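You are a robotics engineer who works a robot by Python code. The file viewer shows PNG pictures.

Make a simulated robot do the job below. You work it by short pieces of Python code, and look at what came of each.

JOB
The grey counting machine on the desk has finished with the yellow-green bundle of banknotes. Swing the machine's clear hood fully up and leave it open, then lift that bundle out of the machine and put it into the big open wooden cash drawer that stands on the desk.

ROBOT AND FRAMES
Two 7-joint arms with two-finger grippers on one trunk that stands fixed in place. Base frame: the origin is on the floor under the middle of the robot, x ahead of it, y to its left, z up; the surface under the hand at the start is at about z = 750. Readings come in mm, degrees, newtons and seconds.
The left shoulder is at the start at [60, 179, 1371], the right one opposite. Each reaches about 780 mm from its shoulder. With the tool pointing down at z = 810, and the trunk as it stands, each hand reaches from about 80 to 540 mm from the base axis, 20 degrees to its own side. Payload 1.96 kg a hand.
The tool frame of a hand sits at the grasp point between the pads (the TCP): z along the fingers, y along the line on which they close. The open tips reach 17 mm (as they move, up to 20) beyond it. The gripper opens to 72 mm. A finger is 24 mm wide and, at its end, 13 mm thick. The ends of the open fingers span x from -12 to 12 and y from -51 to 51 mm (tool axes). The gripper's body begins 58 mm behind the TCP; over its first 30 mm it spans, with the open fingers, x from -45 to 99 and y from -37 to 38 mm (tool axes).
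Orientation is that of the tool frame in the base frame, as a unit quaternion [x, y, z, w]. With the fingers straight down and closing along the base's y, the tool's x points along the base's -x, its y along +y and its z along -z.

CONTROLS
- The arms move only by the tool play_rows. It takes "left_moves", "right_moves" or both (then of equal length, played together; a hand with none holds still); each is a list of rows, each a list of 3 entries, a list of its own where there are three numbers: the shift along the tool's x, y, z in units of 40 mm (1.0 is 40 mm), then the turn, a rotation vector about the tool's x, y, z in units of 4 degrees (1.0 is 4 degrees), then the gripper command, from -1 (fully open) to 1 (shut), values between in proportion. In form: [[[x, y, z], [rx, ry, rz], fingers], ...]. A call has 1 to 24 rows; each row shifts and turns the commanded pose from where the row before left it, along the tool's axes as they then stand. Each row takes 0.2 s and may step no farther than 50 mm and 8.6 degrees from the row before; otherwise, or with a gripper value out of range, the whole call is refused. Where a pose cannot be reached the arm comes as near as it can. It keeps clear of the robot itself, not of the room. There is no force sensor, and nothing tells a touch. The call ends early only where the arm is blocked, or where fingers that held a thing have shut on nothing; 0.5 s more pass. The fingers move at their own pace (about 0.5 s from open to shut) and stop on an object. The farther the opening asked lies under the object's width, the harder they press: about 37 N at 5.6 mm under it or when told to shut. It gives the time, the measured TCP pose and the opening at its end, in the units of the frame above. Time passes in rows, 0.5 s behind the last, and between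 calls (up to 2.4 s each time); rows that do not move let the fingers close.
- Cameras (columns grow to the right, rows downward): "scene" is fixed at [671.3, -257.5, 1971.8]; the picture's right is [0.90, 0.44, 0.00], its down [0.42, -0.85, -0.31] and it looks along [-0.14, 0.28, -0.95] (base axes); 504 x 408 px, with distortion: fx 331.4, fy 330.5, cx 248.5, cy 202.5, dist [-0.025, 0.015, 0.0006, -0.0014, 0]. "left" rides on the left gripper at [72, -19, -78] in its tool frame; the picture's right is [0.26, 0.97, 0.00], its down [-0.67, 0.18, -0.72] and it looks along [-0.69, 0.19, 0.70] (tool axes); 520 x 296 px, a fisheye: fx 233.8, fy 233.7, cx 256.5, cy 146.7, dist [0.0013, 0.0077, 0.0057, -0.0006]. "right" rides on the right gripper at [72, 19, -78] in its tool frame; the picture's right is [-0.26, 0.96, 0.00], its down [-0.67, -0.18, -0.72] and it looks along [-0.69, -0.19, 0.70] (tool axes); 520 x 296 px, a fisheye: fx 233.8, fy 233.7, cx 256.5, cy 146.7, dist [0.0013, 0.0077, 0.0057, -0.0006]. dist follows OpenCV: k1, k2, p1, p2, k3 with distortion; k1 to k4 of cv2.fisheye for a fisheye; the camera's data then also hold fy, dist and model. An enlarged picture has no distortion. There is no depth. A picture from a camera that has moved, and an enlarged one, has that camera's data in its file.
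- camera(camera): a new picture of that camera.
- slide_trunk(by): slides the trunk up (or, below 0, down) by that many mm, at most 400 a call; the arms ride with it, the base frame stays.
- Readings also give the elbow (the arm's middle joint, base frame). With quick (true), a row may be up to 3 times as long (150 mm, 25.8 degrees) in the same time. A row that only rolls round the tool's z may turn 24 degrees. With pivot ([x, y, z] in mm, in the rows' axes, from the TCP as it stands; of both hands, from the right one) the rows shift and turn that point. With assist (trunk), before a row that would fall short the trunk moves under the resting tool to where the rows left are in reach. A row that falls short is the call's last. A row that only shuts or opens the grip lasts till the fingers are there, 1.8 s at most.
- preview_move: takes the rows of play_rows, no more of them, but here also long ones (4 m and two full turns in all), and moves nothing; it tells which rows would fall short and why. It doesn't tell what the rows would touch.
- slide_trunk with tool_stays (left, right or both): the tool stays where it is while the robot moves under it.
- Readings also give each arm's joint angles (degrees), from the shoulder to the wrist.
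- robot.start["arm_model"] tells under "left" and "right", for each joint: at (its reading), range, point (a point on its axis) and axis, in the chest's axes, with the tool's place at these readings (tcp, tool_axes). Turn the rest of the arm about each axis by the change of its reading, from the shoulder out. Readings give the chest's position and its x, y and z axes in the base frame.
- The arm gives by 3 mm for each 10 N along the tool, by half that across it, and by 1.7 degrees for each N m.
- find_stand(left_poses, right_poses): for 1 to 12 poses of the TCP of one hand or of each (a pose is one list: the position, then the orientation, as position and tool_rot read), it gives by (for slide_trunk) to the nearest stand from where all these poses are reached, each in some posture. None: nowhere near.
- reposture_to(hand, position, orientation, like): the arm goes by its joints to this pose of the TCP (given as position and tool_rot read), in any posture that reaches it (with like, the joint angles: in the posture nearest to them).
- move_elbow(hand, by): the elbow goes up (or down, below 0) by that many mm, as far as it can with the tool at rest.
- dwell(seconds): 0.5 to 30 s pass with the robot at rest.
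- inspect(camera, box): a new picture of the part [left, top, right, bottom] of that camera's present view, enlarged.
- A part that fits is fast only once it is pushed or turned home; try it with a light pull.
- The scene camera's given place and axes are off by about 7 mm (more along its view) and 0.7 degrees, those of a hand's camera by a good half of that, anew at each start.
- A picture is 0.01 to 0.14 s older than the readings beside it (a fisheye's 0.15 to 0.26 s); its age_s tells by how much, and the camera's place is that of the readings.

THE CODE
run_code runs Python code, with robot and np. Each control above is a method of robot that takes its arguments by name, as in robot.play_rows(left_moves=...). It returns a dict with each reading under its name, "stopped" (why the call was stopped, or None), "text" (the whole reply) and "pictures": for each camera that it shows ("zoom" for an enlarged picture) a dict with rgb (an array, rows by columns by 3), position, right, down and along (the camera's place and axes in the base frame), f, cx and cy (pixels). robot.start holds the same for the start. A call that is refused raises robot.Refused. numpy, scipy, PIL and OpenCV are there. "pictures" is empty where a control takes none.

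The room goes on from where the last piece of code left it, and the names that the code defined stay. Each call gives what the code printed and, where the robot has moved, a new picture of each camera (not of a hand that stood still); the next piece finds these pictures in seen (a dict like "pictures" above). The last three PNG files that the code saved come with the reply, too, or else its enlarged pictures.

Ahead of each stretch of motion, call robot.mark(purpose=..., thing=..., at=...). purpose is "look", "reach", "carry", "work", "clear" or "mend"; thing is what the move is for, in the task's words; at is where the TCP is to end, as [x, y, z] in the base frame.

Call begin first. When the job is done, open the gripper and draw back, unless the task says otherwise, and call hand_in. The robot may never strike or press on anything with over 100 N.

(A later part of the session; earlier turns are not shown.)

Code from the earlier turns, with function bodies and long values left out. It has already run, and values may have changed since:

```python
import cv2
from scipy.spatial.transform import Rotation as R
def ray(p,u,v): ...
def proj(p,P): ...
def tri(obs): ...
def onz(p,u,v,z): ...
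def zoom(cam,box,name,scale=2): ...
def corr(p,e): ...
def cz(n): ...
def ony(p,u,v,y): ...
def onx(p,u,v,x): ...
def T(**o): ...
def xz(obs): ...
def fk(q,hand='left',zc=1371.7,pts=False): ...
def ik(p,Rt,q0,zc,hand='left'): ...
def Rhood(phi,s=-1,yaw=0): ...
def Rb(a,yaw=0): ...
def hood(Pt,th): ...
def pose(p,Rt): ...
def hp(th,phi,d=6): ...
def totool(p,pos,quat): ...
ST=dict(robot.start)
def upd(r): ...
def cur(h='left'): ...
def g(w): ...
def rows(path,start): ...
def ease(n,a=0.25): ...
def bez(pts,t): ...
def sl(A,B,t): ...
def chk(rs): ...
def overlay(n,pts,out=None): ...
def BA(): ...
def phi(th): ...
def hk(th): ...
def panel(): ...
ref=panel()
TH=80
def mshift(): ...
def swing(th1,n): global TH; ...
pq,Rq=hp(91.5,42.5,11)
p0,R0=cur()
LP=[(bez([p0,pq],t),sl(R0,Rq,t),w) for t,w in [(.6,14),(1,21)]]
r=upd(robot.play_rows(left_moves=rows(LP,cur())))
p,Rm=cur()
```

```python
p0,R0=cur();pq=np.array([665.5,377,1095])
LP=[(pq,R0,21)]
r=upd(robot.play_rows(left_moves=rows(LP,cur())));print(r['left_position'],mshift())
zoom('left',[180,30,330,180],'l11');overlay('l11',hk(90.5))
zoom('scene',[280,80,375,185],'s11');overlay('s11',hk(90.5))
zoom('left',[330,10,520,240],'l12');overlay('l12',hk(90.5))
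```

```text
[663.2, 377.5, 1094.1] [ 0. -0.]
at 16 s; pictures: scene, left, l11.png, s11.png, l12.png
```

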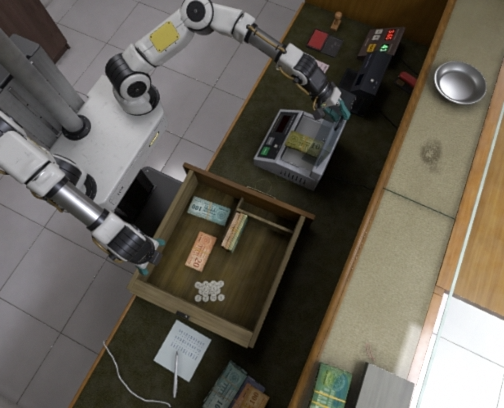

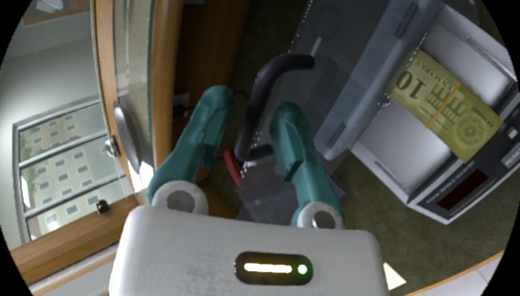

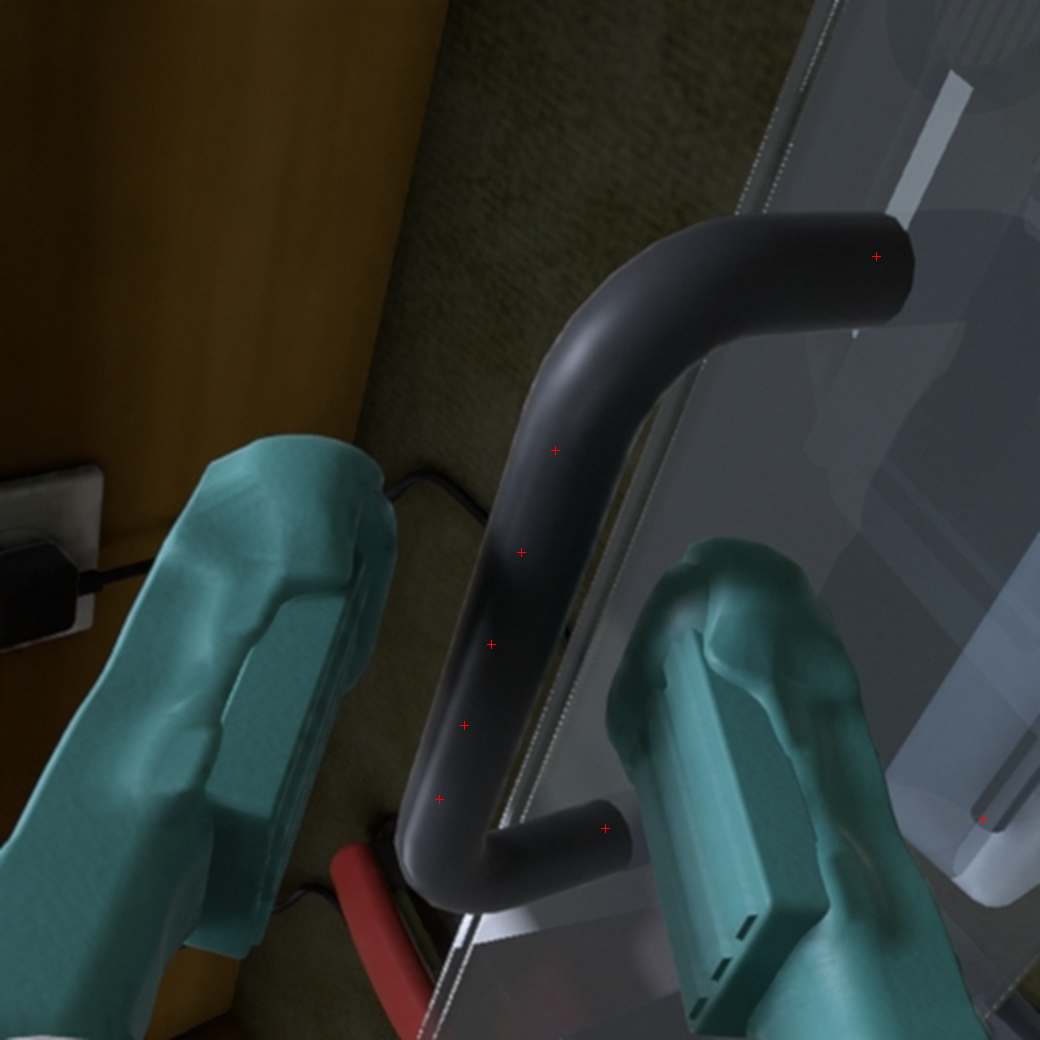

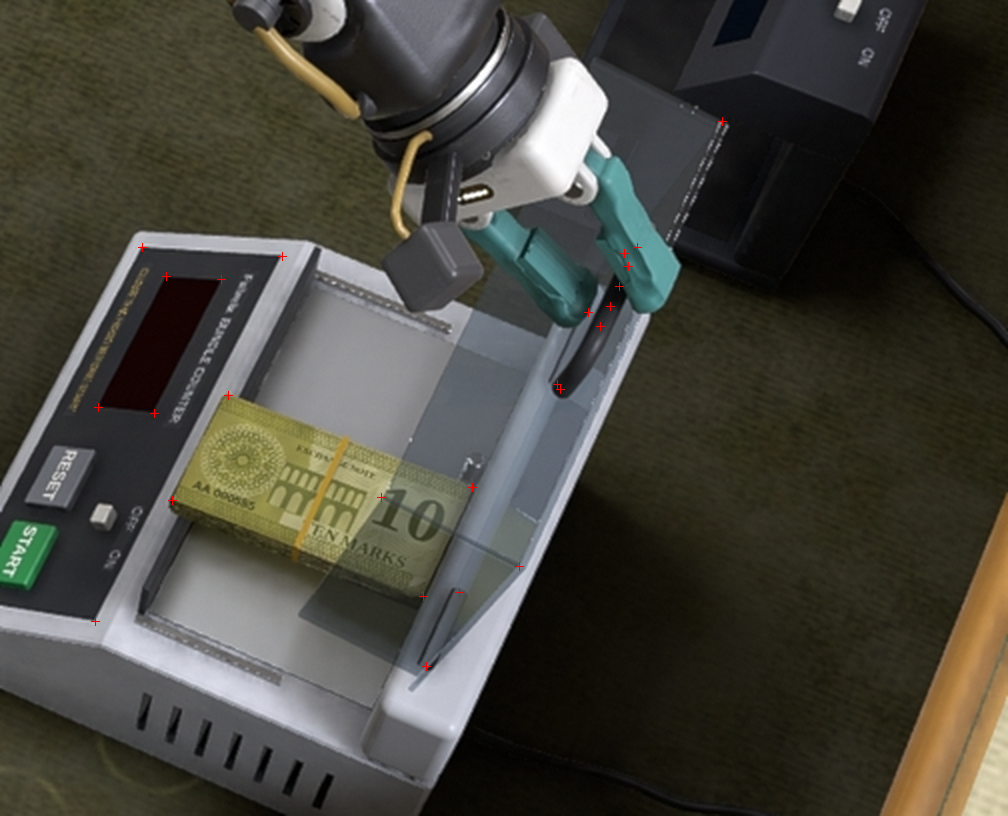

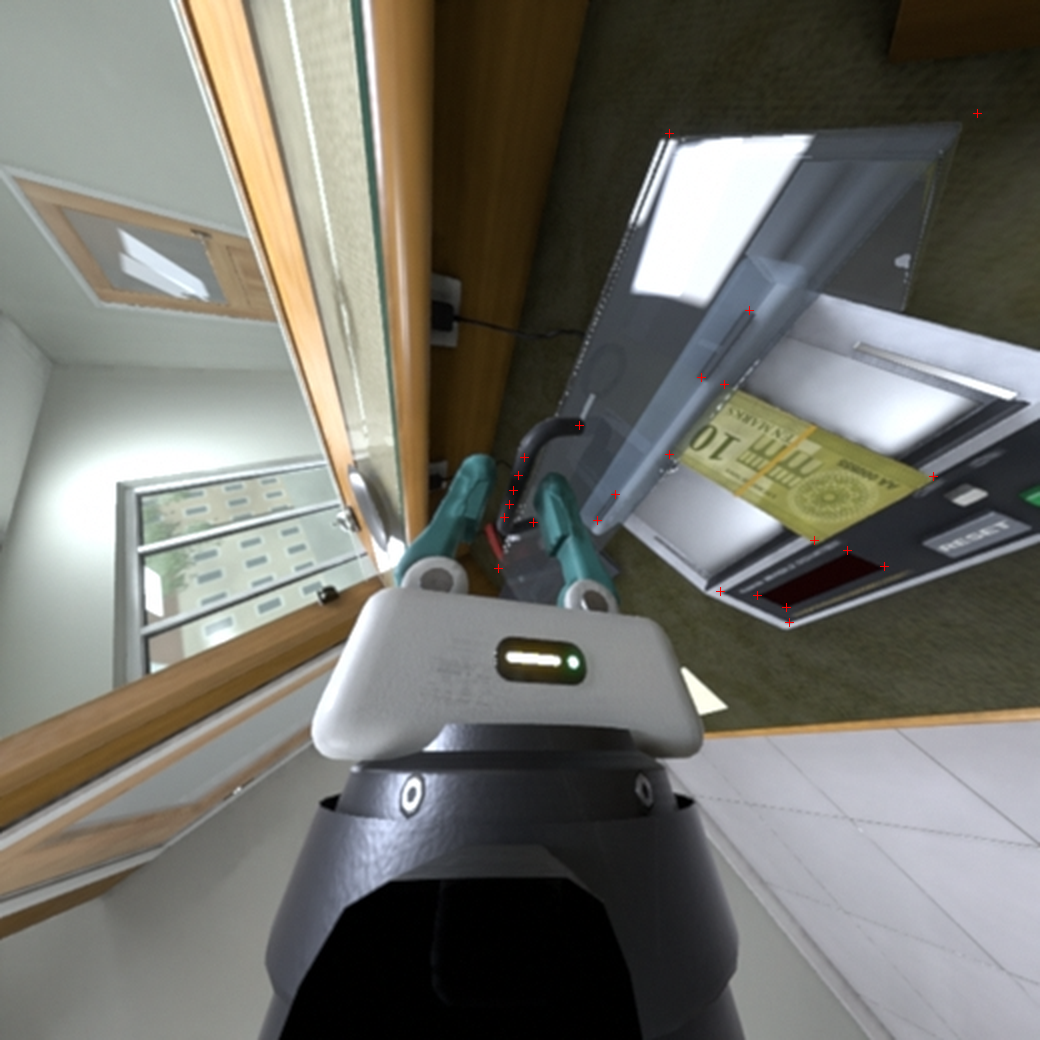

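```python
def boxpts(lo,hi,n=5): return np.array(np.meshgrid(*[np.linspace(a,b,n) for a,b in zip(lo,hi)])).reshape(3,-1).T
def handpts(w):
    o=w/2+15
    return np.vstack([boxpts([-12,w/2,-10],[12,o,19]),boxpts([-12,-o,-10],[12,-w/2,19]),boxpts([-14,-40,-58],[14,40,-25]),boxpts([-25,-40,-90],[25,40,-58]),boxpts([-52,-20,-105],[-25,20,-60]),boxpts([60,-42,-110],[100,0,-66]),boxpts([-42,-42,-230],[42,42,-90])])
OBS={'hoodfront':([621,263,1056],[688,496,1069]),'hoodtop':([666,263,915],[688,496,1060]),'side-':([618,262,925],[685,268,1066]),'side+':([618,491,925],[685,497,1066]),'deck':([500,256,750],[695,504,870]),'fence':([530,275,750],[541,485,884]),'panel':([430,256,750],[500,504,850]),'rear':([655,256,750],[695,504,916]),
'dfront':([225,92,750],[735,128,870]),'dfar':([688,-360,750],[720,110,867]),'dnear':([258,-360,750],[294,110,867]),'div':([470,38,750],[690,58,825]),'stand':([465,-105,750],[526,100,826])}
def clear(path,extra=None):
    out={}
    for i,(p,Rm,w) in enumerate(path):
        X=handpts(w) if extra is None else extra
        X=X@Rm.T+p
        for k,(lo,hi) in OBS.items():
            d=np.linalg.norm(np.maximum(0,np.maximum(lo-X,X-hi)),axis=1).min()
            if d<out.get(k,(60,0))[0]: out[k]=(round(float(d),1),i)
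    return out
A=26;Rg=Rb(A);PG=np.array([581,349.5,903.5]);PP=PG-55*Rg[:,2]
p0,R0=cur()
ts=ease(20)
sm=lambda t,a,b: float(np.clip((t-a)/(b-a),0,1))
LP=[(bez([p0,p0-150*R0[:,2],PP-150*Rg[:,2],PP],t),sl(R0,Rg,sm(t,.1,.92)),21+51*sm(t,.2,.7)) for t in ts]
lr=rows(LP,cur());chk(lr);print(clear(LP+[(PG,Rg,72)]))
print(robot.preview_move(left_moves=lr)['text'])
LQ=LP[1::2]+[(PG,Rg,72),(np.array([500,345,985.]),Rg,72),(np.array([520,150,985.]),Rb(24,-30),72),(np.array([590,-80,930.]),Rb(22.3,-70),72)]
print(robot.preview_move(left_moves=rows(LQ,cur()))['text'])
```

```text
20 max mm 21.6 max deg 7.0
{'hoodfront': (0.0, 0), 'hoodtop': (13.6, 0), 'side-': (43.3, 20), 'fence': (32.6, 20), 'deck': (11.2, 20), 'rear': (54.9, 20)}
every row is in reach
left hand would fall short: row 14 (row 14: joint 7 at its end (1 is at the shoulder); short by 145.0 mm and 24.0 degrees; another posture of the arm reaches the last pose; with assist the robot looks for a place from which the rows are in reach)
at 16 s; pictures: scene
```

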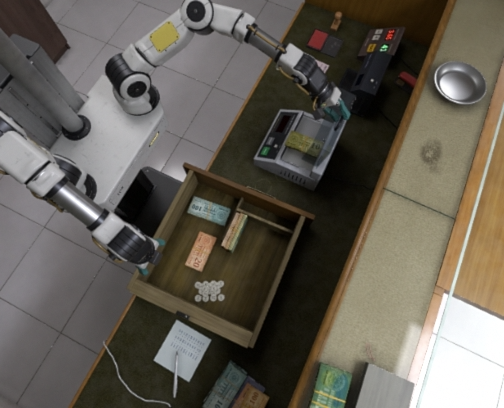

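```python
zc=ST['chest position'][2];qn=np.array(ST['left_joint angles'])
print(fk(qn,zc=zc)[0],cur()[0])
for back,dx in [(60,20),(70,50),(70,80)]:
    pa=p0-back*R0[:,2]-[dx,0,0];qa,e=ik(pa,R0,qn,zc)
    for d in (55,90):
      for like in ([24,50,3,90,30,16,-50],[40,52,25,90,10,12,-45],[50,55,45,90,0,10,-50]):
        qb,e2=ik(PG-d*Rg[:,2],Rg,np.array(like,float),zc)
        path=[(*fk(qa+(qb-qa)*t,zc=zc),72) for t in np.linspace(0,1,25)]
        print(pa.round(),d,qa.round(),qb.round(),round(e+e2,1),clear(path),[path[i][0].round().tolist() for i in (6,12,18)])
```

```text
[ 661.56633388  377.35581078 1096.99272923] [ 663.2  377.5 1094.1]
[ 598.  377. 1134.] 55 [ 75.  52.  72.  92. 119. -27. -77.] [ 22.  44.   0.  94.  29.  20. -48.] 0.0 {'hoodfront': (0.0, 8), 'hoodtop': (0.0, 10), 'side-': (16.2, 18), 'fence': (48.5, 24)} [[620.0, 373.0, 1073.0], [624.0, 352.0, 1024.0], [602.0, 337.0, 980.0]]
[ 598.  377. 1134.] 55 [ 75.  52.  72.  92. 119. -27. -77.] [ 31.  45.  11.  94.   9.  18. -32.] 0.0 {'hoodfront': (0.0, 10), 'hoodtop': (0.0, 13), 'side-': (13.1, 19), 'fence': (48.5, 24)} [[623.0, 379.0, 1088.0], [630.0, 355.0, 1046.0], [607.0, 335.0, 995.0]]
[ 598.  377. 1134.] 55 [ 75.  52.  72.  92. 119. -27. -77.] [ 35.  45.  16.  94.  -1.  18. -25.] 0.0 {'hoodfront': (0.0, 7), 'hoodtop': (0.0, 14), 'side-': (10.9, 19), 'fence': (48.5, 24)} [[624.0, 381.0, 1095.0], [632.0, 356.0, 1055.0], [609.0, 333.0, 1001.0]]
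[ 598.  377. 1134.] 90 [ 75.  52.  72.  92. 119. -27. -77.] [ 23.  38.  -1.  98.  28.  22. -47.] 0.0 {'hoodfront': (0.0, 9), 'hoodtop': (4.1, 12), 'side-': (14.3, 17)} [[618.0, 369.0, 1079.0], [618.0, 347.0, 1038.0], [592.0, 334.0, 1003.0]]
[ 598.  377. 1134.] 90 [ 75.  52.  72.  92. 119. -27. -77.] [ 33.  38.  13.  98.   8.  20. -32.] 0.0 {'hoodfront': (0.0, 8), 'hoodtop': (11.8, 14), 'side-': (11.4, 18)} [[620.0, 376.0, 1097.0], [624.0, 350.0, 1063.0], [597.0, 331.0, 1020.0]]
[ 598.  377. 1134.] 90 [ 75.  52.  72.  92. 119. -27. -77.] [ 38.  39.  19.  98.  -2.  20. -24.] 0.0 {'hoodfront': (0.0, 8), 'hoodtop': (16.2, 15), 'side-': (8.9, 18)} [[621.0, 378.0, 1105.0], [626.0, 351.0, 1074.0], [598.0, 329.0, 1027.0]]
[ 561.  377. 1141.] 55 [ 84.  49.  77. 101. 119. -26. -76.] [ 22.  44.   0.  94.  29.  20. -48.] 0.0 {'hoodfront': (0.0, 8), 'hoodtop': (18.1, 11), 'side-': (22.6, 18), 'fence': (48.5, 24), 'deck': (59.7, 23)} [[591.0, 376.0, 1075.0], [602.0, 357.0, 1022.0], [590.0, 340.0, 977.0]]
[ 561.  377. 1141.] 55 [ 84.  49.  77. 101. 119. -26. -76.] [ 31.  45.  11.  94.   9.  18. -32.] 0.0 {'hoodfront': (0.0, 10), 'hoodtop': (15.5, 13), 'side-': (17.8, 18), 'fence': (48.5, 24)} [[593.0, 382.0, 1091.0], [608.0, 360.0, 1045.0], [595.0, 338.0, 993.0]]
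[ 561.  377. 1141.] 55 [ 84.  49.  77. 101. 119. -26. -76.] [ 35.  45.  16.  94.  -1.  18. -25.] 0.0 {'hoodfront': (0.0, 11), 'hoodtop': (16.0, 14), 'side-': (15.3, 18), 'fence': (48.5, 24)} [[594.0, 384.0, 1098.0], [611.0, 360.0, 1055.0], [597.0, 336.0, 1000.0]]
[ 561.  377. 1141.] 90 [ 84.  49.  77. 101. 119. -26. -76.] [ 23.  38.  -1.  98.  28.  22. -47.] 0.0 {'hoodfront': (0.0, 9), 'hoodtop': (24.6, 11), 'side-': (22.6, 16)} [[588.0, 372.0, 1080.0], [596.0, 352.0, 1035.0], [579.0, 337.0, 999.0]]
[ 561.  377. 1141.] 90 [ 84.  49.  77. 101. 119. -26. -76.] [ 33.  38.  13.  98.   8.  20. -32.] 0.0 {'hoodfront': (0.0, 12), 'hoodtop': (27.0, 14), 'side-': (17.9, 17)} [[590.0, 378.0, 1098.0], [602.0, 354.0, 1060.0], [585.0, 334.0, 1017.0]]
[ 561.  377. 1141.] 90 [ 84.  49.  77. 101. 119. -26. -76.] [ 38.  39.  19.  98.  -2.  20. -24.] 0.0 {'hoodfront': (0.0, 13), 'hoodtop': (30.0, 15), 'side-': (15.1, 17)} [[592.0, 380.0, 1106.0], [604.0, 354.0, 1071.0], [586.0, 332.0, 1024.0]]
[ 531.  377. 1141.] 55 [ 93.  47.  82. 108. 119. -24. -75.] [ 22.  44.   0.  94.  29.  20. -48.] 0.0 {'hoodfront': (0.0, 9), 'hoodtop': (35.9, 12), 'side-': (28.9, 17), 'fence': (47.4, 23), 'deck': (57.8, 22)} [[567.0, 377.0, 1074.0], [584.0, 359.0, 1018.0], [579.0, 342.0, 973.0]]
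[ 531.  377. 1141.] 55 [ 93.  47.  82. 108. 119. -24. -75.] [ 31.  45.  11.  94.   9.  18. -32.] 0.0 {'hoodfront': (0.0, 10), 'hoodtop': (31.1, 13), 'side-': (23.7, 17), 'fence': (48.5, 24)} [[570.0, 383.0, 1090.0], [591.0, 361.0, 1041.0], [585.0, 339.0, 990.0]]
[ 531.  377. 1141.] 55 [ 93.  47.  82. 108. 119. -24. -75.] [ 35.  45.  16.  94.  -1.  18. -25.] 0.0 {'hoodfront': (0.0, 11), 'hoodtop': (29.9, 13), 'side-': (21.0, 17), 'fence': (48.5, 24)} [[571.0, 385.0, 1097.0], [594.0, 361.0, 1051.0], [587.0, 337.0, 997.0]]
[ 531.  377. 1141.] 90 [ 93.  47.  82. 108. 119. -24. -75.] [ 23.  38.  -1.  98.  28.  22. -47.] 0.0 {'hoodfront': (0.0, 10), 'hoodtop': (42.8, 11), 'side-': (31.2, 16)} [[564.0, 373.0, 1077.0], [578.0, 354.0, 1029.0], [569.0, 339.0, 995.0]]
[ 531.  377. 1141.] 90 [ 93.  47.  82. 108. 119. -24. -75.] [ 33.  38.  13.  98.   8.  20. -32.] 0.0 {'hoodfront': (0.0, 13), 'hoodtop': (40.5, 13), 'side-': (25.5, 16)} [[567.0, 379.0, 1095.0], [584.0, 356.0, 1055.0], [574.0, 336.0, 1013.0]]
[ 531.  377. 1141.] 90 [ 93.  47.  82. 108. 119. -24. -75.] [ 38.  39.  19.  98.  -2.  20. -24.] 0.0 {'hoodfront': (0.0, 14), 'hoodtop': (41.6, 14), 'side-': (22.6, 16)} [[568.0, 381.0, 1104.0], [587.0, 356.0, 1067.0], [576.0, 333.0, 1021.0]]
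at 16 s; pictures: none, as the robot has not moved
```

```python
res=[]
qbs={d:ik(PG-d*Rg[:,2],Rg,np.array([24,50,3,90,30,16,-50.]),zc)[0] for d in (55,80)}
for x in (470,500,530):
  for z in (1010,1050,1090):
    for fr in (0,.3,.6,1):
        pa=np.array([x,365,z*1.]);Ra=sl(R0,Rg,fr);qa=qn
        for t in (.25,.5,.75,1): qa,e=ik(bez([p0,p0-120*R0[:,2],pa],t),sl(R0,Ra,t),qa,zc)
        for d,qb in qbs.items():
            path=[(*fk(qa+(qb-qa)*t,zc=zc),72) for t in np.linspace(0,1,15)]
            c=clear(path);L=np.linalg.norm(pa-p0)+sum(np.linalg.norm(a[0]-b[0]) for a,b in zip(path,path[1:]))
            ang=fr*np.degrees(R.from_matrix(R0.T@Rg).magnitude())+sum(np.degrees(R.from_matrix(a[1].T@b[1]).magnitude()) for a,b in zip(path,path[1:]))
            res.append((round(L),round(ang),x,z,fr,d,min([(v[0],k) for k,v in c.items()]+[(60,'')]),qa.round().tolist()))
for a in sorted(res):
    if a[6][0]>18: print(a)
```

```text
(222, 93, 530, 1010, 0, 80, (39.0, 'hoodfront'), [60.0, 38.0, 35.0, 114.0, 131.0, 9.0, -77.0])
(237, 93, 530, 1010, 0, 55, (38.8, 'side-'), [60.0, 38.0, 35.0, 114.0, 131.0, 9.0, -77.0])
(254, 95, 530, 1010, 0.3, 80, (32.1, 'fence'), [81.0, 57.0, 64.0, 109.0, 103.0, -17.0, -93.0])
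(256, 93, 530, 1050, 0, 80, (32.2, 'hoodfront'), [84.0, 51.0, 68.0, 114.0, 83.0, -14.0, -43.0])
(257, 93, 500, 1010, 0, 80, (51.3, 'side-'), [66.0, 35.0, 38.0, 120.0, 132.0, 12.0, -80.0])
(257, 94, 530, 1010, 0.3, 55, (21.7, 'fence'), [81.0, 57.0, 64.0, 109.0, 103.0, -17.0, -93.0])
(266, 93, 530, 1050, 0, 55, (25.6, 'fence'), [84.0, 51.0, 68.0, 114.0, 83.0, -14.0, -43.0])
(268, 96, 530, 1050, 0.3, 80, (32.5, 'hoodfront'), [85.0, 56.0, 72.0, 108.0, 110.0, -24.0, -99.0])
(275, 93, 500, 1010, 0, 55, (41.1, 'fence'), [66.0, 35.0, 38.0, 120.0, 132.0, 12.0, -80.0])
(276, 96, 530, 1050, 0.3, 55, (31.8, 'side-'), [85.0, 56.0, 72.0, 108.0, 110.0, -24.0, -99.0])
(280, 102, 530, 1010, 0.6, 80, (32.5, 'side-'), [81.0, 64.0, 72.0, 104.0, 106.0, -33.0, -127.0])
(281, 102, 530, 1010, 0.6, 55, (30.2, 'side-'), [81.0, 64.0, 72.0, 104.0, 106.0, -33.0, -127.0])
(285, 94, 500, 1010, 0.3, 80, (30.7, 'fence'), [86.0, 53.0, 65.0, 115.0, 102.0, -14.0, -92.0])
(290, 106, 530, 1050, 0.6, 80, (26.9, 'side-'), [84.0, 62.0, 77.0, 103.0, 111.0, -38.0, -130.0])
(292, 94, 500, 1010, 0.3, 55, (18.6, 'fence'), [86.0, 53.0, 65.0, 115.0, 102.0, -14.0, -92.0])
(295, 133, 530, 1010, 1, 80, (26.7, 'side-'), [77.0, 65.0, 73.0, 100.0, 104.0, -46.0, -160.0])
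(296, 95, 500, 1050, 0.3, 80, (40.4, 'fence'), [92.0, 54.0, 74.0, 115.0, 109.0, -22.0, -99.0])
(296, 105, 530, 1050, 0.6, 55, (25.8, 'side-'), [84.0, 62.0, 77.0, 103.0, 111.0, -38.0, -130.0])
(296, 133, 530, 1010, 1, 55, (25.1, 'side-'), [77.0, 65.0, 73.0, 100.0, 104.0, -46.0, -160.0])
(302, 94, 500, 1090, 0, 80, (31.8, 'hoodfront'), [93.0, 38.0, 72.0, 119.0, 117.0, -9.0, -69.0])
(305, 93, 470, 1010, 0, 80, (54.8, 'hoodfront'), [73.0, 32.0, 42.0, 126.0, 132.0, 13.0, -83.0])
(306, 95, 500, 1050, 0.3, 55, (27.0, 'fence'), [92.0, 54.0, 74.0, 115.0, 109.0, -22.0, -99.0])
(307, 139, 530, 1050, 1, 80, (21.9, 'side-'), [78.0, 63.0, 79.0, 99.0, 108.0, -51.0, -162.0])
(311, 100, 500, 1010, 0.6, 80, (28.3, 'fence'), [87.0, 62.0, 73.0, 111.0, 105.0, -31.0, -126.0])
(312, 93, 470, 1050, 0, 80, (54.8, 'hoodfront'), [87.0, 31.0, 58.0, 126.0, 122.0, 5.0, -73.0])
(312, 93, 500, 1050, 0, 80, (29.0, 'fence'), [93.0, 53.0, 74.0, 120.0, 78.0, -17.0, -42.0])
(314, 138, 530, 1050, 1, 55, (21.8, 'side-'), [78.0, 63.0, 79.0, 99.0, 108.0, -51.0, -162.0])
(318, 103, 500, 1050, 0.6, 80, (38.1, 'side-'), [90.0, 60.0, 80.0, 110.0, 110.0, -37.0, -129.0])
(320, 110, 530, 1090, 0.6, 80, (21.4, 'hoodfront'), [85.0, 60.0, 83.0, 102.0, 115.0, -43.0, -132.0])
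(320, 129, 500, 1010, 1, 80, (38.8, 'side-'), [83.0, 63.0, 75.0, 107.0, 103.0, -45.0, -158.0])
(322, 93, 470, 1010, 0, 55, (39.3, 'fence'), [73.0, 32.0, 42.0, 126.0, 132.0, 13.0, -83.0])
(322, 129, 500, 1010, 1, 55, (35.3, 'side-'), [83.0, 63.0, 75.0, 107.0, 103.0, -45.0, -158.0])
(323, 94, 500, 1090, 0, 55, (28.9, 'hoodfront'), [93.0, 38.0, 72.0, 119.0, 117.0, -9.0, -69.0])
(324, 103, 500, 1050, 0.6, 55, (35.0, 'fence'), [90.0, 60.0, 80.0, 110.0, 110.0, -37.0, -129.0])
(328, 93, 470, 1010, 0.3, 80, (34.5, 'fence'), [92.0, 50.0, 66.0, 122.0, 101.0, -11.0, -91.0])
(328, 97, 500, 1090, 0.3, 80, (37.7, 'hoodfront'), [95.0, 54.0, 83.0, 114.0, 115.0, -29.0, -103.0])
(330, 110, 530, 1090, 0.6, 55, (21.5, 'hoodfront'), [85.0, 60.0, 83.0, 102.0, 115.0, -43.0, -132.0])
(332, 135, 500, 1050, 1, 80, (31.6, 'side-'), [85.0, 61.0, 81.0, 106.0, 108.0, -50.0, -161.0])
(335, 93, 470, 1050, 0, 55, (43.8, 'fence'), [87.0, 31.0, 58.0, 126.0, 122.0, 5.0, -73.0])
(338, 93, 470, 1010, 0.3, 55, (19.3, 'fence'), [92.0, 50.0, 66.0, 122.0, 101.0, -11.0, -91.0])
(338, 145, 530, 1090, 1, 80, (19.2, 'side-'), [79.0, 61.0, 83.0, 96.0, 112.0, -56.0, -164.0])
(339, 134, 500, 1050, 1, 55, (29.6, 'side-'), [85.0, 61.0, 81.0, 106.0, 108.0, -50.0, -161.0])
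(340, 97, 500, 1090, 0.3, 55, (35.0, 'side-'), [95.0, 54.0, 83.0, 114.0, 115.0, -29.0, -103.0])
(341, 94, 470, 1050, 0.3, 80, (36.5, 'fence'), [99.0, 52.0, 77.0, 121.0, 109.0, -20.0, -99.0])
(342, 94, 470, 1090, 0, 80, (49.9, 'hoodfront'), [102.0, 37.0, 78.0, 125.0, 117.0, -8.0, -71.0])
(347, 107, 500, 1090, 0.6, 80, (30.7, 'side-'), [92.0, 59.0, 86.0, 109.0, 115.0, -42.0, -131.0])
(353, 94, 470, 1050, 0.3, 55, (22.3, 'fence'), [99.0, 52.0, 77.0, 121.0, 109.0, -20.0, -99.0])
(354, 98, 470, 1010, 0.6, 80, (23.3, 'fence'), [94.0, 60.0, 74.0, 117.0, 105.0, -29.0, -126.0])
(357, 107, 500, 1090, 0.6, 55, (29.1, 'side-'), [92.0, 59.0, 86.0, 109.0, 115.0, -42.0, -131.0])
(358, 101, 470, 1050, 0.6, 80, (35.6, 'fence'), [97.0, 59.0, 82.0, 117.0, 110.0, -36.0, -129.0])
(358, 125, 470, 1010, 1, 80, (38.8, 'fence'), [89.0, 61.0, 77.0, 114.0, 103.0, -43.0, -157.0])
(360, 125, 470, 1010, 1, 55, (29.6, 'fence'), [89.0, 61.0, 77.0, 114.0, 103.0, -43.0, -157.0])
(364, 94, 470, 1090, 0, 55, (40.8, 'fence'), [102.0, 37.0, 78.0, 125.0, 117.0, -8.0, -71.0])
(364, 141, 500, 1090, 1, 80, (25.5, 'side-'), [87.0, 59.0, 86.0, 104.0, 112.0, -55.0, -163.0])
(365, 101, 470, 1050, 0.6, 55, (23.0, 'fence'), [97.0, 59.0, 82.0, 117.0, 110.0, -36.0, -129.0])
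(365, 131, 470, 1050, 1, 80, (42.7, 'side-'), [92.0, 60.0, 83.0, 113.0, 108.0, -48.0, -160.0])
(366, 96, 470, 1090, 0.3, 80, (42.9, 'fence'), [103.0, 54.0, 86.0, 120.0, 115.0, -28.0, -104.0])
(372, 131, 470, 1050, 1, 55, (38.2, 'side-'), [92.0, 60.0, 83.0, 113.0, 108.0, -48.0, -160.0])
(374, 141, 500, 1090, 1, 55, (24.3, 'side-'), [87.0, 59.0, 86.0, 104.0, 112.0, -55.0, -163.0])
(378, 96, 470, 1090, 0.3, 55, (28.4, 'fence'), [103.0, 54.0, 86.0, 120.0, 115.0, -28.0, -104.0])
(381, 105, 470, 1090, 0.6, 80, (40.7, 'side-'), [100.0, 59.0, 89.0, 115.0, 115.0, -42.0, -131.0])
(391, 105, 470, 1090, 0.6, 55, (35.9, 'fence'), [100.0, 59.0, 89.0, 115.0, 115.0, -42.0, -131.0])
(394, 137, 470, 1090, 1, 80, (34.2, 'side-'), [94.0, 59.0, 90.0, 111.0, 112.0, -54.0, -163.0])
(405, 137, 470, 1090, 1, 55, (31.2, 'side-'), [94.0, 59.0, 90.0, 111.0, 112.0, -54.0, -163.0])
at 16 s; pictures: none, as the robot has not moved
```

```python
pa=np.array([510,360,1020.]);Ra=sl(R0,Rg,.3)
LP=[(bez([p0,p0-110*R0[:,2],pa+[-15,5,100],pa],t),sl(R0,Ra,sm(t,.2,1)),21+51*sm(t,.2,.9)) for t in ease(11)]
lr=rows(LP,cur());chk(lr);print([clear([x]).get('hoodfront') for x in LP])
assert min(clear([x]).get('hoodfront',(60,))[0] for x in LP[2:])>15
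t=robot.preview_move(left_moves=lr)['text'];print(t);assert 'every row' in t
robot.mark(purpose='reach',thing='yellow-green bundle of banknotes',at=PG.round().tolist())
r=upd(robot.play_rows(left_moves=lr));print(r['text'])
zc=ST['chest position'][2];qa=np.array(ST['left_joint angles'])
for d in (55,70,85):
  for like in ([24,50,3,90,30,16,-50],[36,45,18,95,0,18,-25],[14,45,-10,95,45,22,-60]):
    qb,e2=ik(PG-d*Rg[:,2],Rg,np.array(like,float),zc)
    path=[(*fk(qa+(qb-qa)*t,zc=zc),72) for t in np.linspace(0,1,25)]
    print(d,qb.round(),clear(path),[path[i][0].round().tolist() for i in (6,12,18)])
```

```text
11 max mm 27.8 max deg 3.9
[(1.5, 0), (13.5, 0), (27.9, 0), (48.9, 0), None, None, None, None, None, None, None]
every row is in reach
t: 19.1
left_position: [511.5, 360.1, 1020.9]
left_tool_rot: [-0.481, 0.799, -0.213, 0.29]
left_grip_width: 70.9
left_joint angles: [84.9, 51.5, 65.7, 114.4, 105.4, -15.0, -92.9]
left_elbow: [110.7, 395.1, 1319.7]
right_position: [370.1, -241.5, 1079.8]
right_tool_rot: [0.0, 1.0, 0.0, -0.001]
right_grip_width: 72.3
right_joint angles: [-8.9, 2.2, -20.9, 125.2, 1.0, 52.7, -12.6]
right_elbow: [104.7, -186.1, 1427.1]
left joints allow a turn about the tool's z of: [80.0, -310.0]
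trunk travel left (down, up): [-706.0, 284.0]
chest position: [1.2, 0.8, 1161.2]
chest axes: [[1.0, 0.0, -0.0013], [0.0, 1.0, -0.0006], [0.0013, 0.0006, 1.0]]
55 [ 22.  44.   0.  94.  29.  20. -48.] {'fence': (26.2, 16), 'deck': (40.2, 16), 'side-': (43.0, 18), 'hoodfront': (51.0, 24)} [[534.0, 358.0, 983.0], [549.0, 349.0, 956.0], [556.0, 343.0, 944.0]]
55 [ 35.  46.  16.  94.  -1.  18. -25.] {'hoodfront': (47.3, 6), 'side-': (32.5, 17), 'fence': (44.5, 21), 'deck': (55.9, 21)} [[541.0, 361.0, 1003.0], [561.0, 347.0, 984.0], [563.0, 336.0, 963.0]]
55 [ 14.  45. -11.  94.  45.  23. -59.] {'fence': (9.3, 15), 'deck': (23.3, 15), 'panel': (51.3, 13), 'side-': (49.8, 19), 'hoodfront': (51.0, 24)} [[529.0, 354.0, 969.0], [541.0, 349.0, 937.0], [549.0, 346.0, 930.0]]
70 [ 23.  41.  -0.  96.  28.  21. -47.] {'fence': (34.3, 15), 'deck': (48.3, 15), 'side-': (45.6, 17), 'hoodfront': (51.9, 24)} [[532.0, 357.0, 985.0], [546.0, 348.0, 962.0], [551.0, 342.0, 954.0]]
70 [ 36.  43.  17.  96.  -1.  19. -25.] {'hoodfront': (46.4, 7), 'side-': (35.1, 17), 'fence': (54.3, 20)} [[540.0, 361.0, 1005.0], [558.0, 345.0, 990.0], [559.0, 335.0, 973.0]]
70 [ 14.  42. -11.  96.  44.  24. -59.] {'fence': (16.8, 15), 'deck': (30.1, 14), 'panel': (55.3, 13), 'side-': (52.9, 18), 'hoodfront': (51.9, 24)} [[527.0, 353.0, 971.0], [538.0, 347.0, 942.0], [544.0, 346.0, 940.0]]
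85 [ 23.  39.  -0.  98.  28.  22. -47.] {'fence': (41.6, 14), 'side-': (48.2, 16), 'deck': (55.6, 14), 'hoodfront': (56.8, 24)} [[531.0, 356.0, 987.0], [544.0, 347.0, 967.0], [547.0, 341.0, 963.0]]
85 [ 37.  40.  18.  98.  -0.  20. -25.] {'hoodfront': (45.2, 7), 'side-': (37.3, 16)} [[538.0, 360.0, 1008.0], [555.0, 344.0, 996.0], [554.0, 334.0, 983.0]]
85 [ 13.  39. -12.  98.  43.  25. -58.] {'fence': (24.0, 14), 'deck': (36.3, 13), 'side-': (55.8, 16), 'panel': (59.5, 12), 'hoodfront': (56.8, 24)} [[526.0, 352.0, 972.0], [535.0, 346.0, 947.0], [540.0, 345.0, 949.0]]
at 19 s; pictures: scene, left
```

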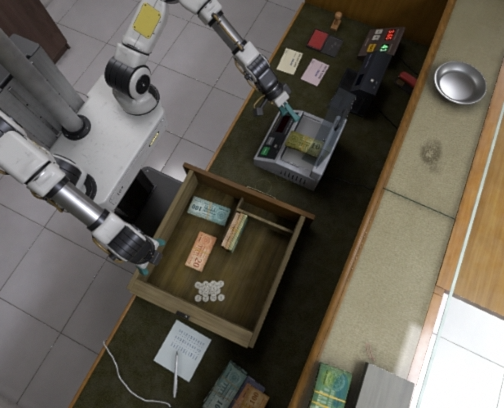

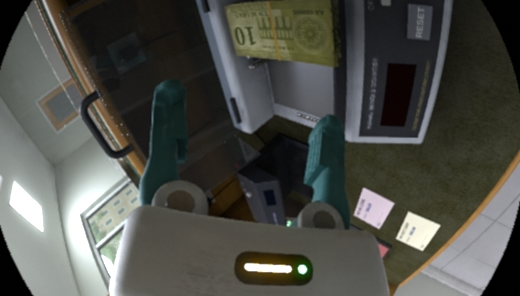

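```python
PP=PG-72*Rg[:,2]
qb,e2=ik(PP,Rg,np.array([31,41,11,96,10,20,-33.]),zc)
OBS['bundle']=([529,317,884],[654,381,903])
path=[(*fk(qa+(qb-qa)*t,zc=zc),72) for t in np.linspace(0,1,25)];c=clear(path);print(qb.round(),c);assert min(v[0] for v in c.values())>25
del OBS['bundle']
r=upd(robot.reposture_to(hand='left',position=PP.tolist(),orientation=R.from_matrix(Rg).as_quat().tolist(),like=qb.tolist()));print(r['text'],PP)
zoom('left',[150,50,360,230],'l13');overlay('l13',hk(91))
zoom('scene',[250,80,375,195],'s13');overlay('s13',hk(91))
```

```text
[ 31.  42.  11.  96.  10.  19. -33.] {'hoodfront': (52.3, 24), 'bundle': (30.7, 18), 'side-': (39.0, 17), 'fence': (50.3, 18)}
t: 21.3
left_position: [550.1, 348.8, 968.9]
left_tool_rot: [0.0, 0.974, 0.0, 0.225]
left_grip_width: 70.9
left_joint angles: [31.7, 41.0, 11.3, 96.6, 9.7, 19.4, -33.3]
left_elbow: [239.7, 277.8, 1342.3]
right_position: [370.1, -242.1, 1080.1]
right_tool_rot: [0.0, 1.0, 0.0, -0.001]
right_grip_width: 72.3
right_joint angles: [-8.9, 2.0, -20.9, 125.2, 0.9, 52.8, -12.5]
right_elbow: [104.3, -186.2, 1429.3]
trunk travel left (down, up): [-706.0, 284.0]
chest position: [1.7, 0.4, 1160.6]
chest axes: [[1.0, 0.0, -0.0017], [0.0, 1.0, -0.0003], [0.0017, 0.0003, 1.0]] [549.43727743 349.5        968.21317133]
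at 21 s; pictures: scene, left, l13.png, s13.png
```

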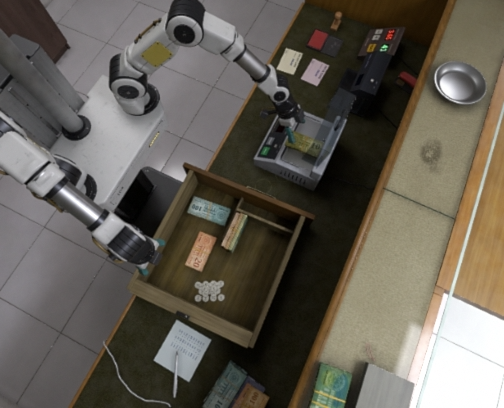

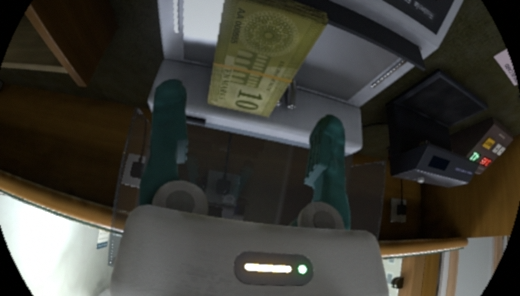

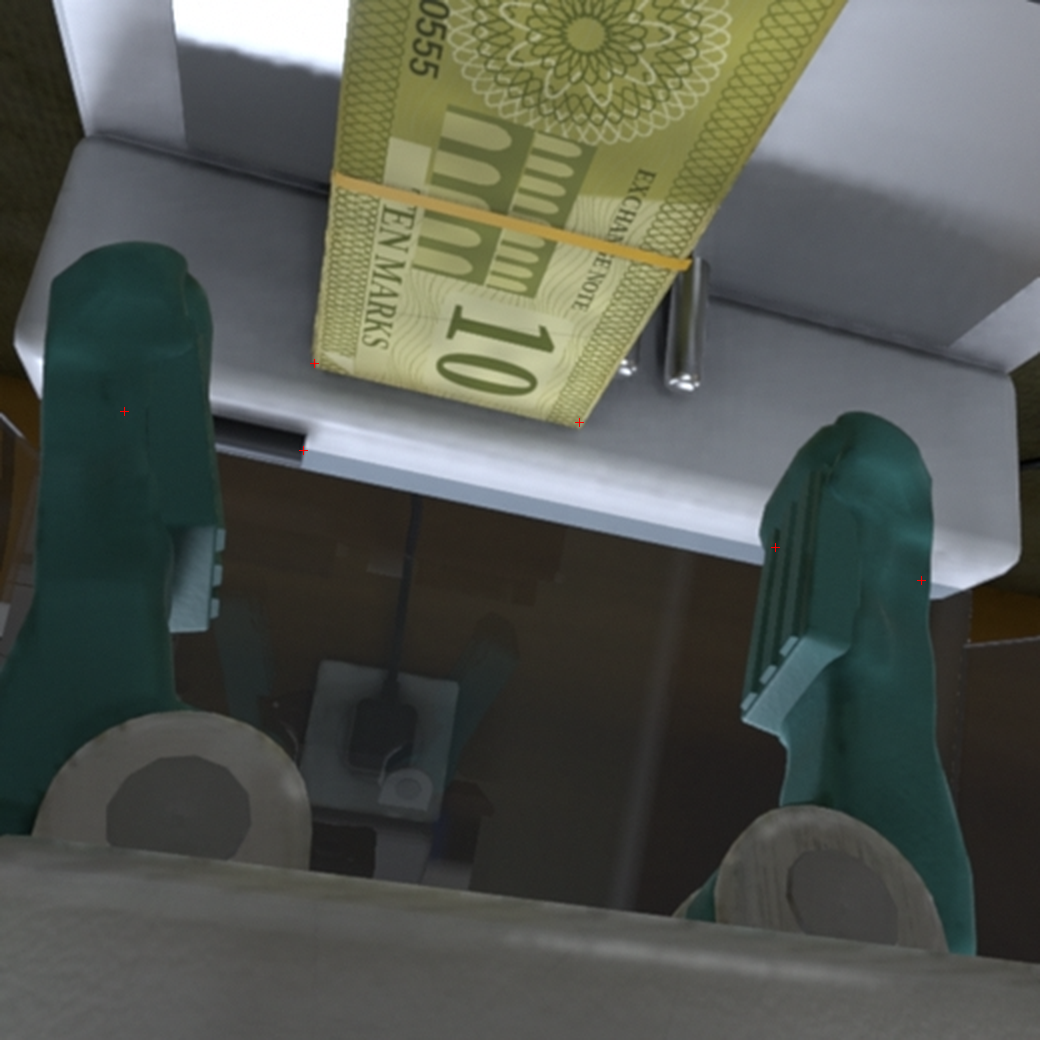

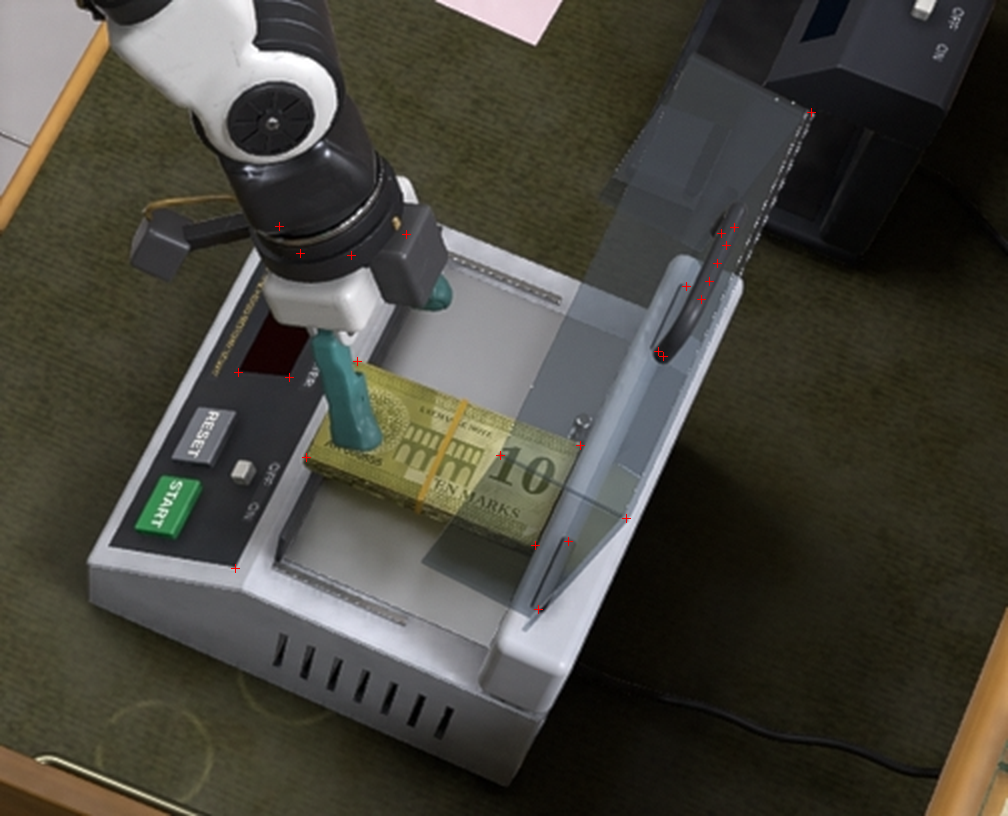

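```python
p0,R0=cur()
a=onz(cz('l13'),333,180,901.6);b=onz(cz('l13'),691,265,901.6);print(a,b,R0.T@((a+b)/2-p0))
print(T(l13=(586,34),s4=(320,387),l4=(443,481)),T(l13=(316,368),s4=(790,741),l4=(151,935)),T(l13=(581,429),s4=(916,457),l4=(497,1004)))
tc=totool(cz('l13'),ST['left_position'],ST['left_tool_rot'])
print('pivots',onx(tc,179,816,6),onx(tc,843,898,6),'pads',onx(tc,224,531,3),onx(tc,792,637,3))
print('tips',onx(tc,188,278,6),onx(tc,836,425,6))
```

```text
[594.2 318.8 901.6] [592.3 383.1 901.6] [-9.25978324  2.15       79.40698278]
(array([551.1, 350.5, 899.6]), [0.9, 0.4, 0.8]) (array([653.6, 319.2, 905.4]), [0.7, 0.5, 0.6]) (array([652.7, 380.8, 906.4]), [0.9, 1.2, 0.7])
pivots [  6.  -25.6 -49.3] [  6.   26.  -48.8] pads [  3.  -28.7 -18.4] [  3.   29.1 -18.4]
tips [  6.  -40.1  16.6] [ 6.  41.  17.3]
at 21 s; pictures: none, as the robot has not moved
```

```python
PG=np.array([582,350.5,904.]);
robot.mark(purpose='reach',thing='yellow-green bundle of banknotes',at=PG.round().tolist())
LP=[(bez([p0,PG-30*Rg[:,2],PG],t),sl(R0,Rg,t),72) for t in (.18,.42,.64,.8,.92,1)]
r=upd(robot.play_rows(left_moves=rows(LP,cur())));print(r['text'])
zoom('left',[130,0,390,200],'l14');overlay('l14',hk(91))
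zoom('scene',[270,110,335,165],'s14');overlay('s14',hk(91))
```

```text
t: 22.9
left_position: [580.7, 350.1, 903.9]
left_tool_rot: [-0.001, 0.974, 0.0, 0.225]
left_grip_width: 70.9
left_joint angles: [28.6, 55.1, 9.8, 84.8, 8.9, 16.9, -32.6]
left_elbow: [272.7, 288.9, 1288.1]
right_position: [370.1, -242.0, 1080.1]
right_tool_rot: [0.0, 1.0, 0.0, -0.001]
right_grip_width: 72.3
right_joint angles: [-8.9, 1.9, -20.9, 125.3, 0.9, 52.8, -12.5]
right_elbow: [104.3, -186.2, 1429.3]
left joints allow a turn about the tool's z of: [190.0, -240.0]
trunk travel left (down, up): [-706.0, 284.0]
chest position: [1.5, 1.7, 1161.3]
chest axes: [[1.0, 0.0, -0.0019], [0.0, 1.0, -0.0005], [0.0019, 0.0005, 1.0]]
at 23 s; pictures: scene, left, l14.png, s14.png
```

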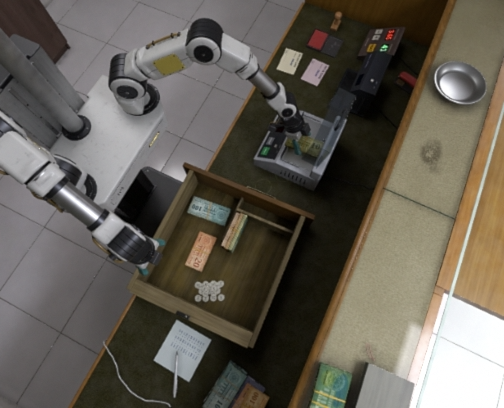

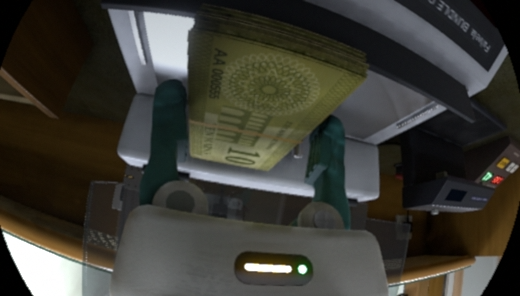

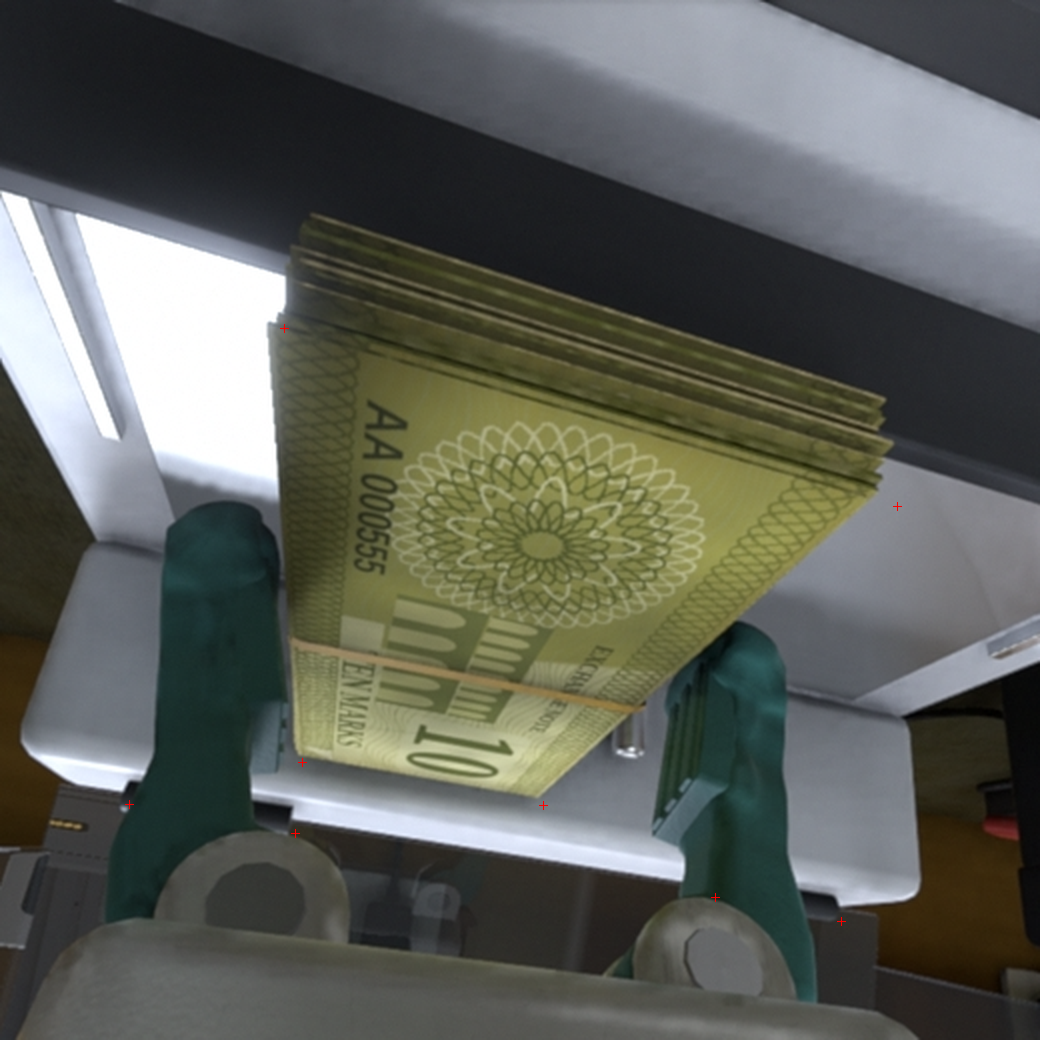

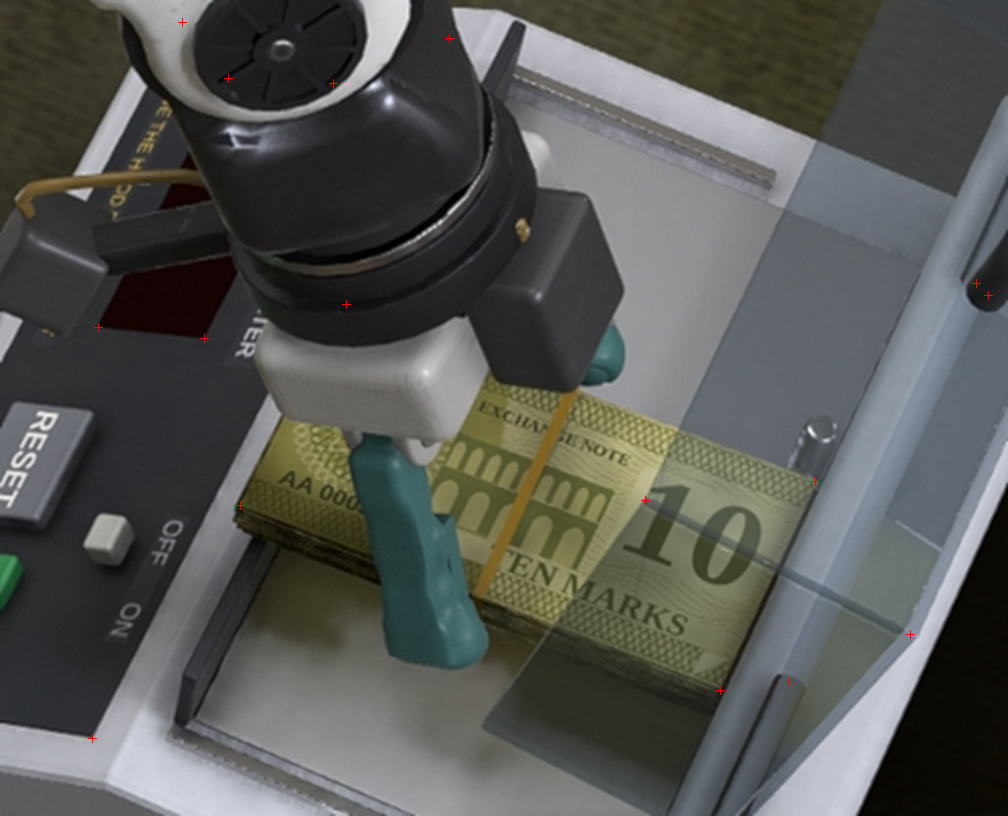

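```python
p0,R0=cur();PL=p0-45*R0[:,2]
robot.mark(purpose='carry',thing='yellow-green bundle of banknotes',at=[605,-95,775])
LP=[(p0,R0,0)]+[(bez([p0,PL],t),R0,0) for t in (.1,.35,.7,1)]
r=upd(robot.play_rows(left_moves=rows(LP,cur())));print(r['text'])
zoom('left',[130,0,390,200],'l15')
zoom('scene',[255,90,355,175],'s15');overlay('s15',hk(91))
zoom('right',[225,0,480,190],'r15')
```

```text
t: 25.1
left_position: [561.7, 350.8, 944.7]
left_tool_rot: [-0.001, 0.975, -0.001, 0.222]
left_grip_width: 64.1
left_joint angles: [30.5, 46.2, 10.6, 92.5, 9.1, 18.5, -32.7]
left_elbow: [253.2, 283.2, 1322.7]
right_position: [370.2, -241.9, 1080.1]
right_tool_rot: [0.0, 1.0, 0.0, -0.001]
right_grip_width: 72.3
right_joint angles: [-8.9, 2.0, -20.9, 125.2, 0.9, 52.9, -12.5]
right_elbow: [104.3, -186.2, 1429.3]
left joints allow a turn about the tool's z of: [190.0, -240.0]
trunk travel left (down, up): [-706.0, 284.0]
chest position: [1.4, 1.8, 1161.3]
chest axes: [[1.0, 0.0, -0.0018], [0.0, 1.0, -0.0005], [0.0018, 0.0005, 1.0]]
at 25 s; pictures: scene, left, l15.png, s15.png, r15.png
```

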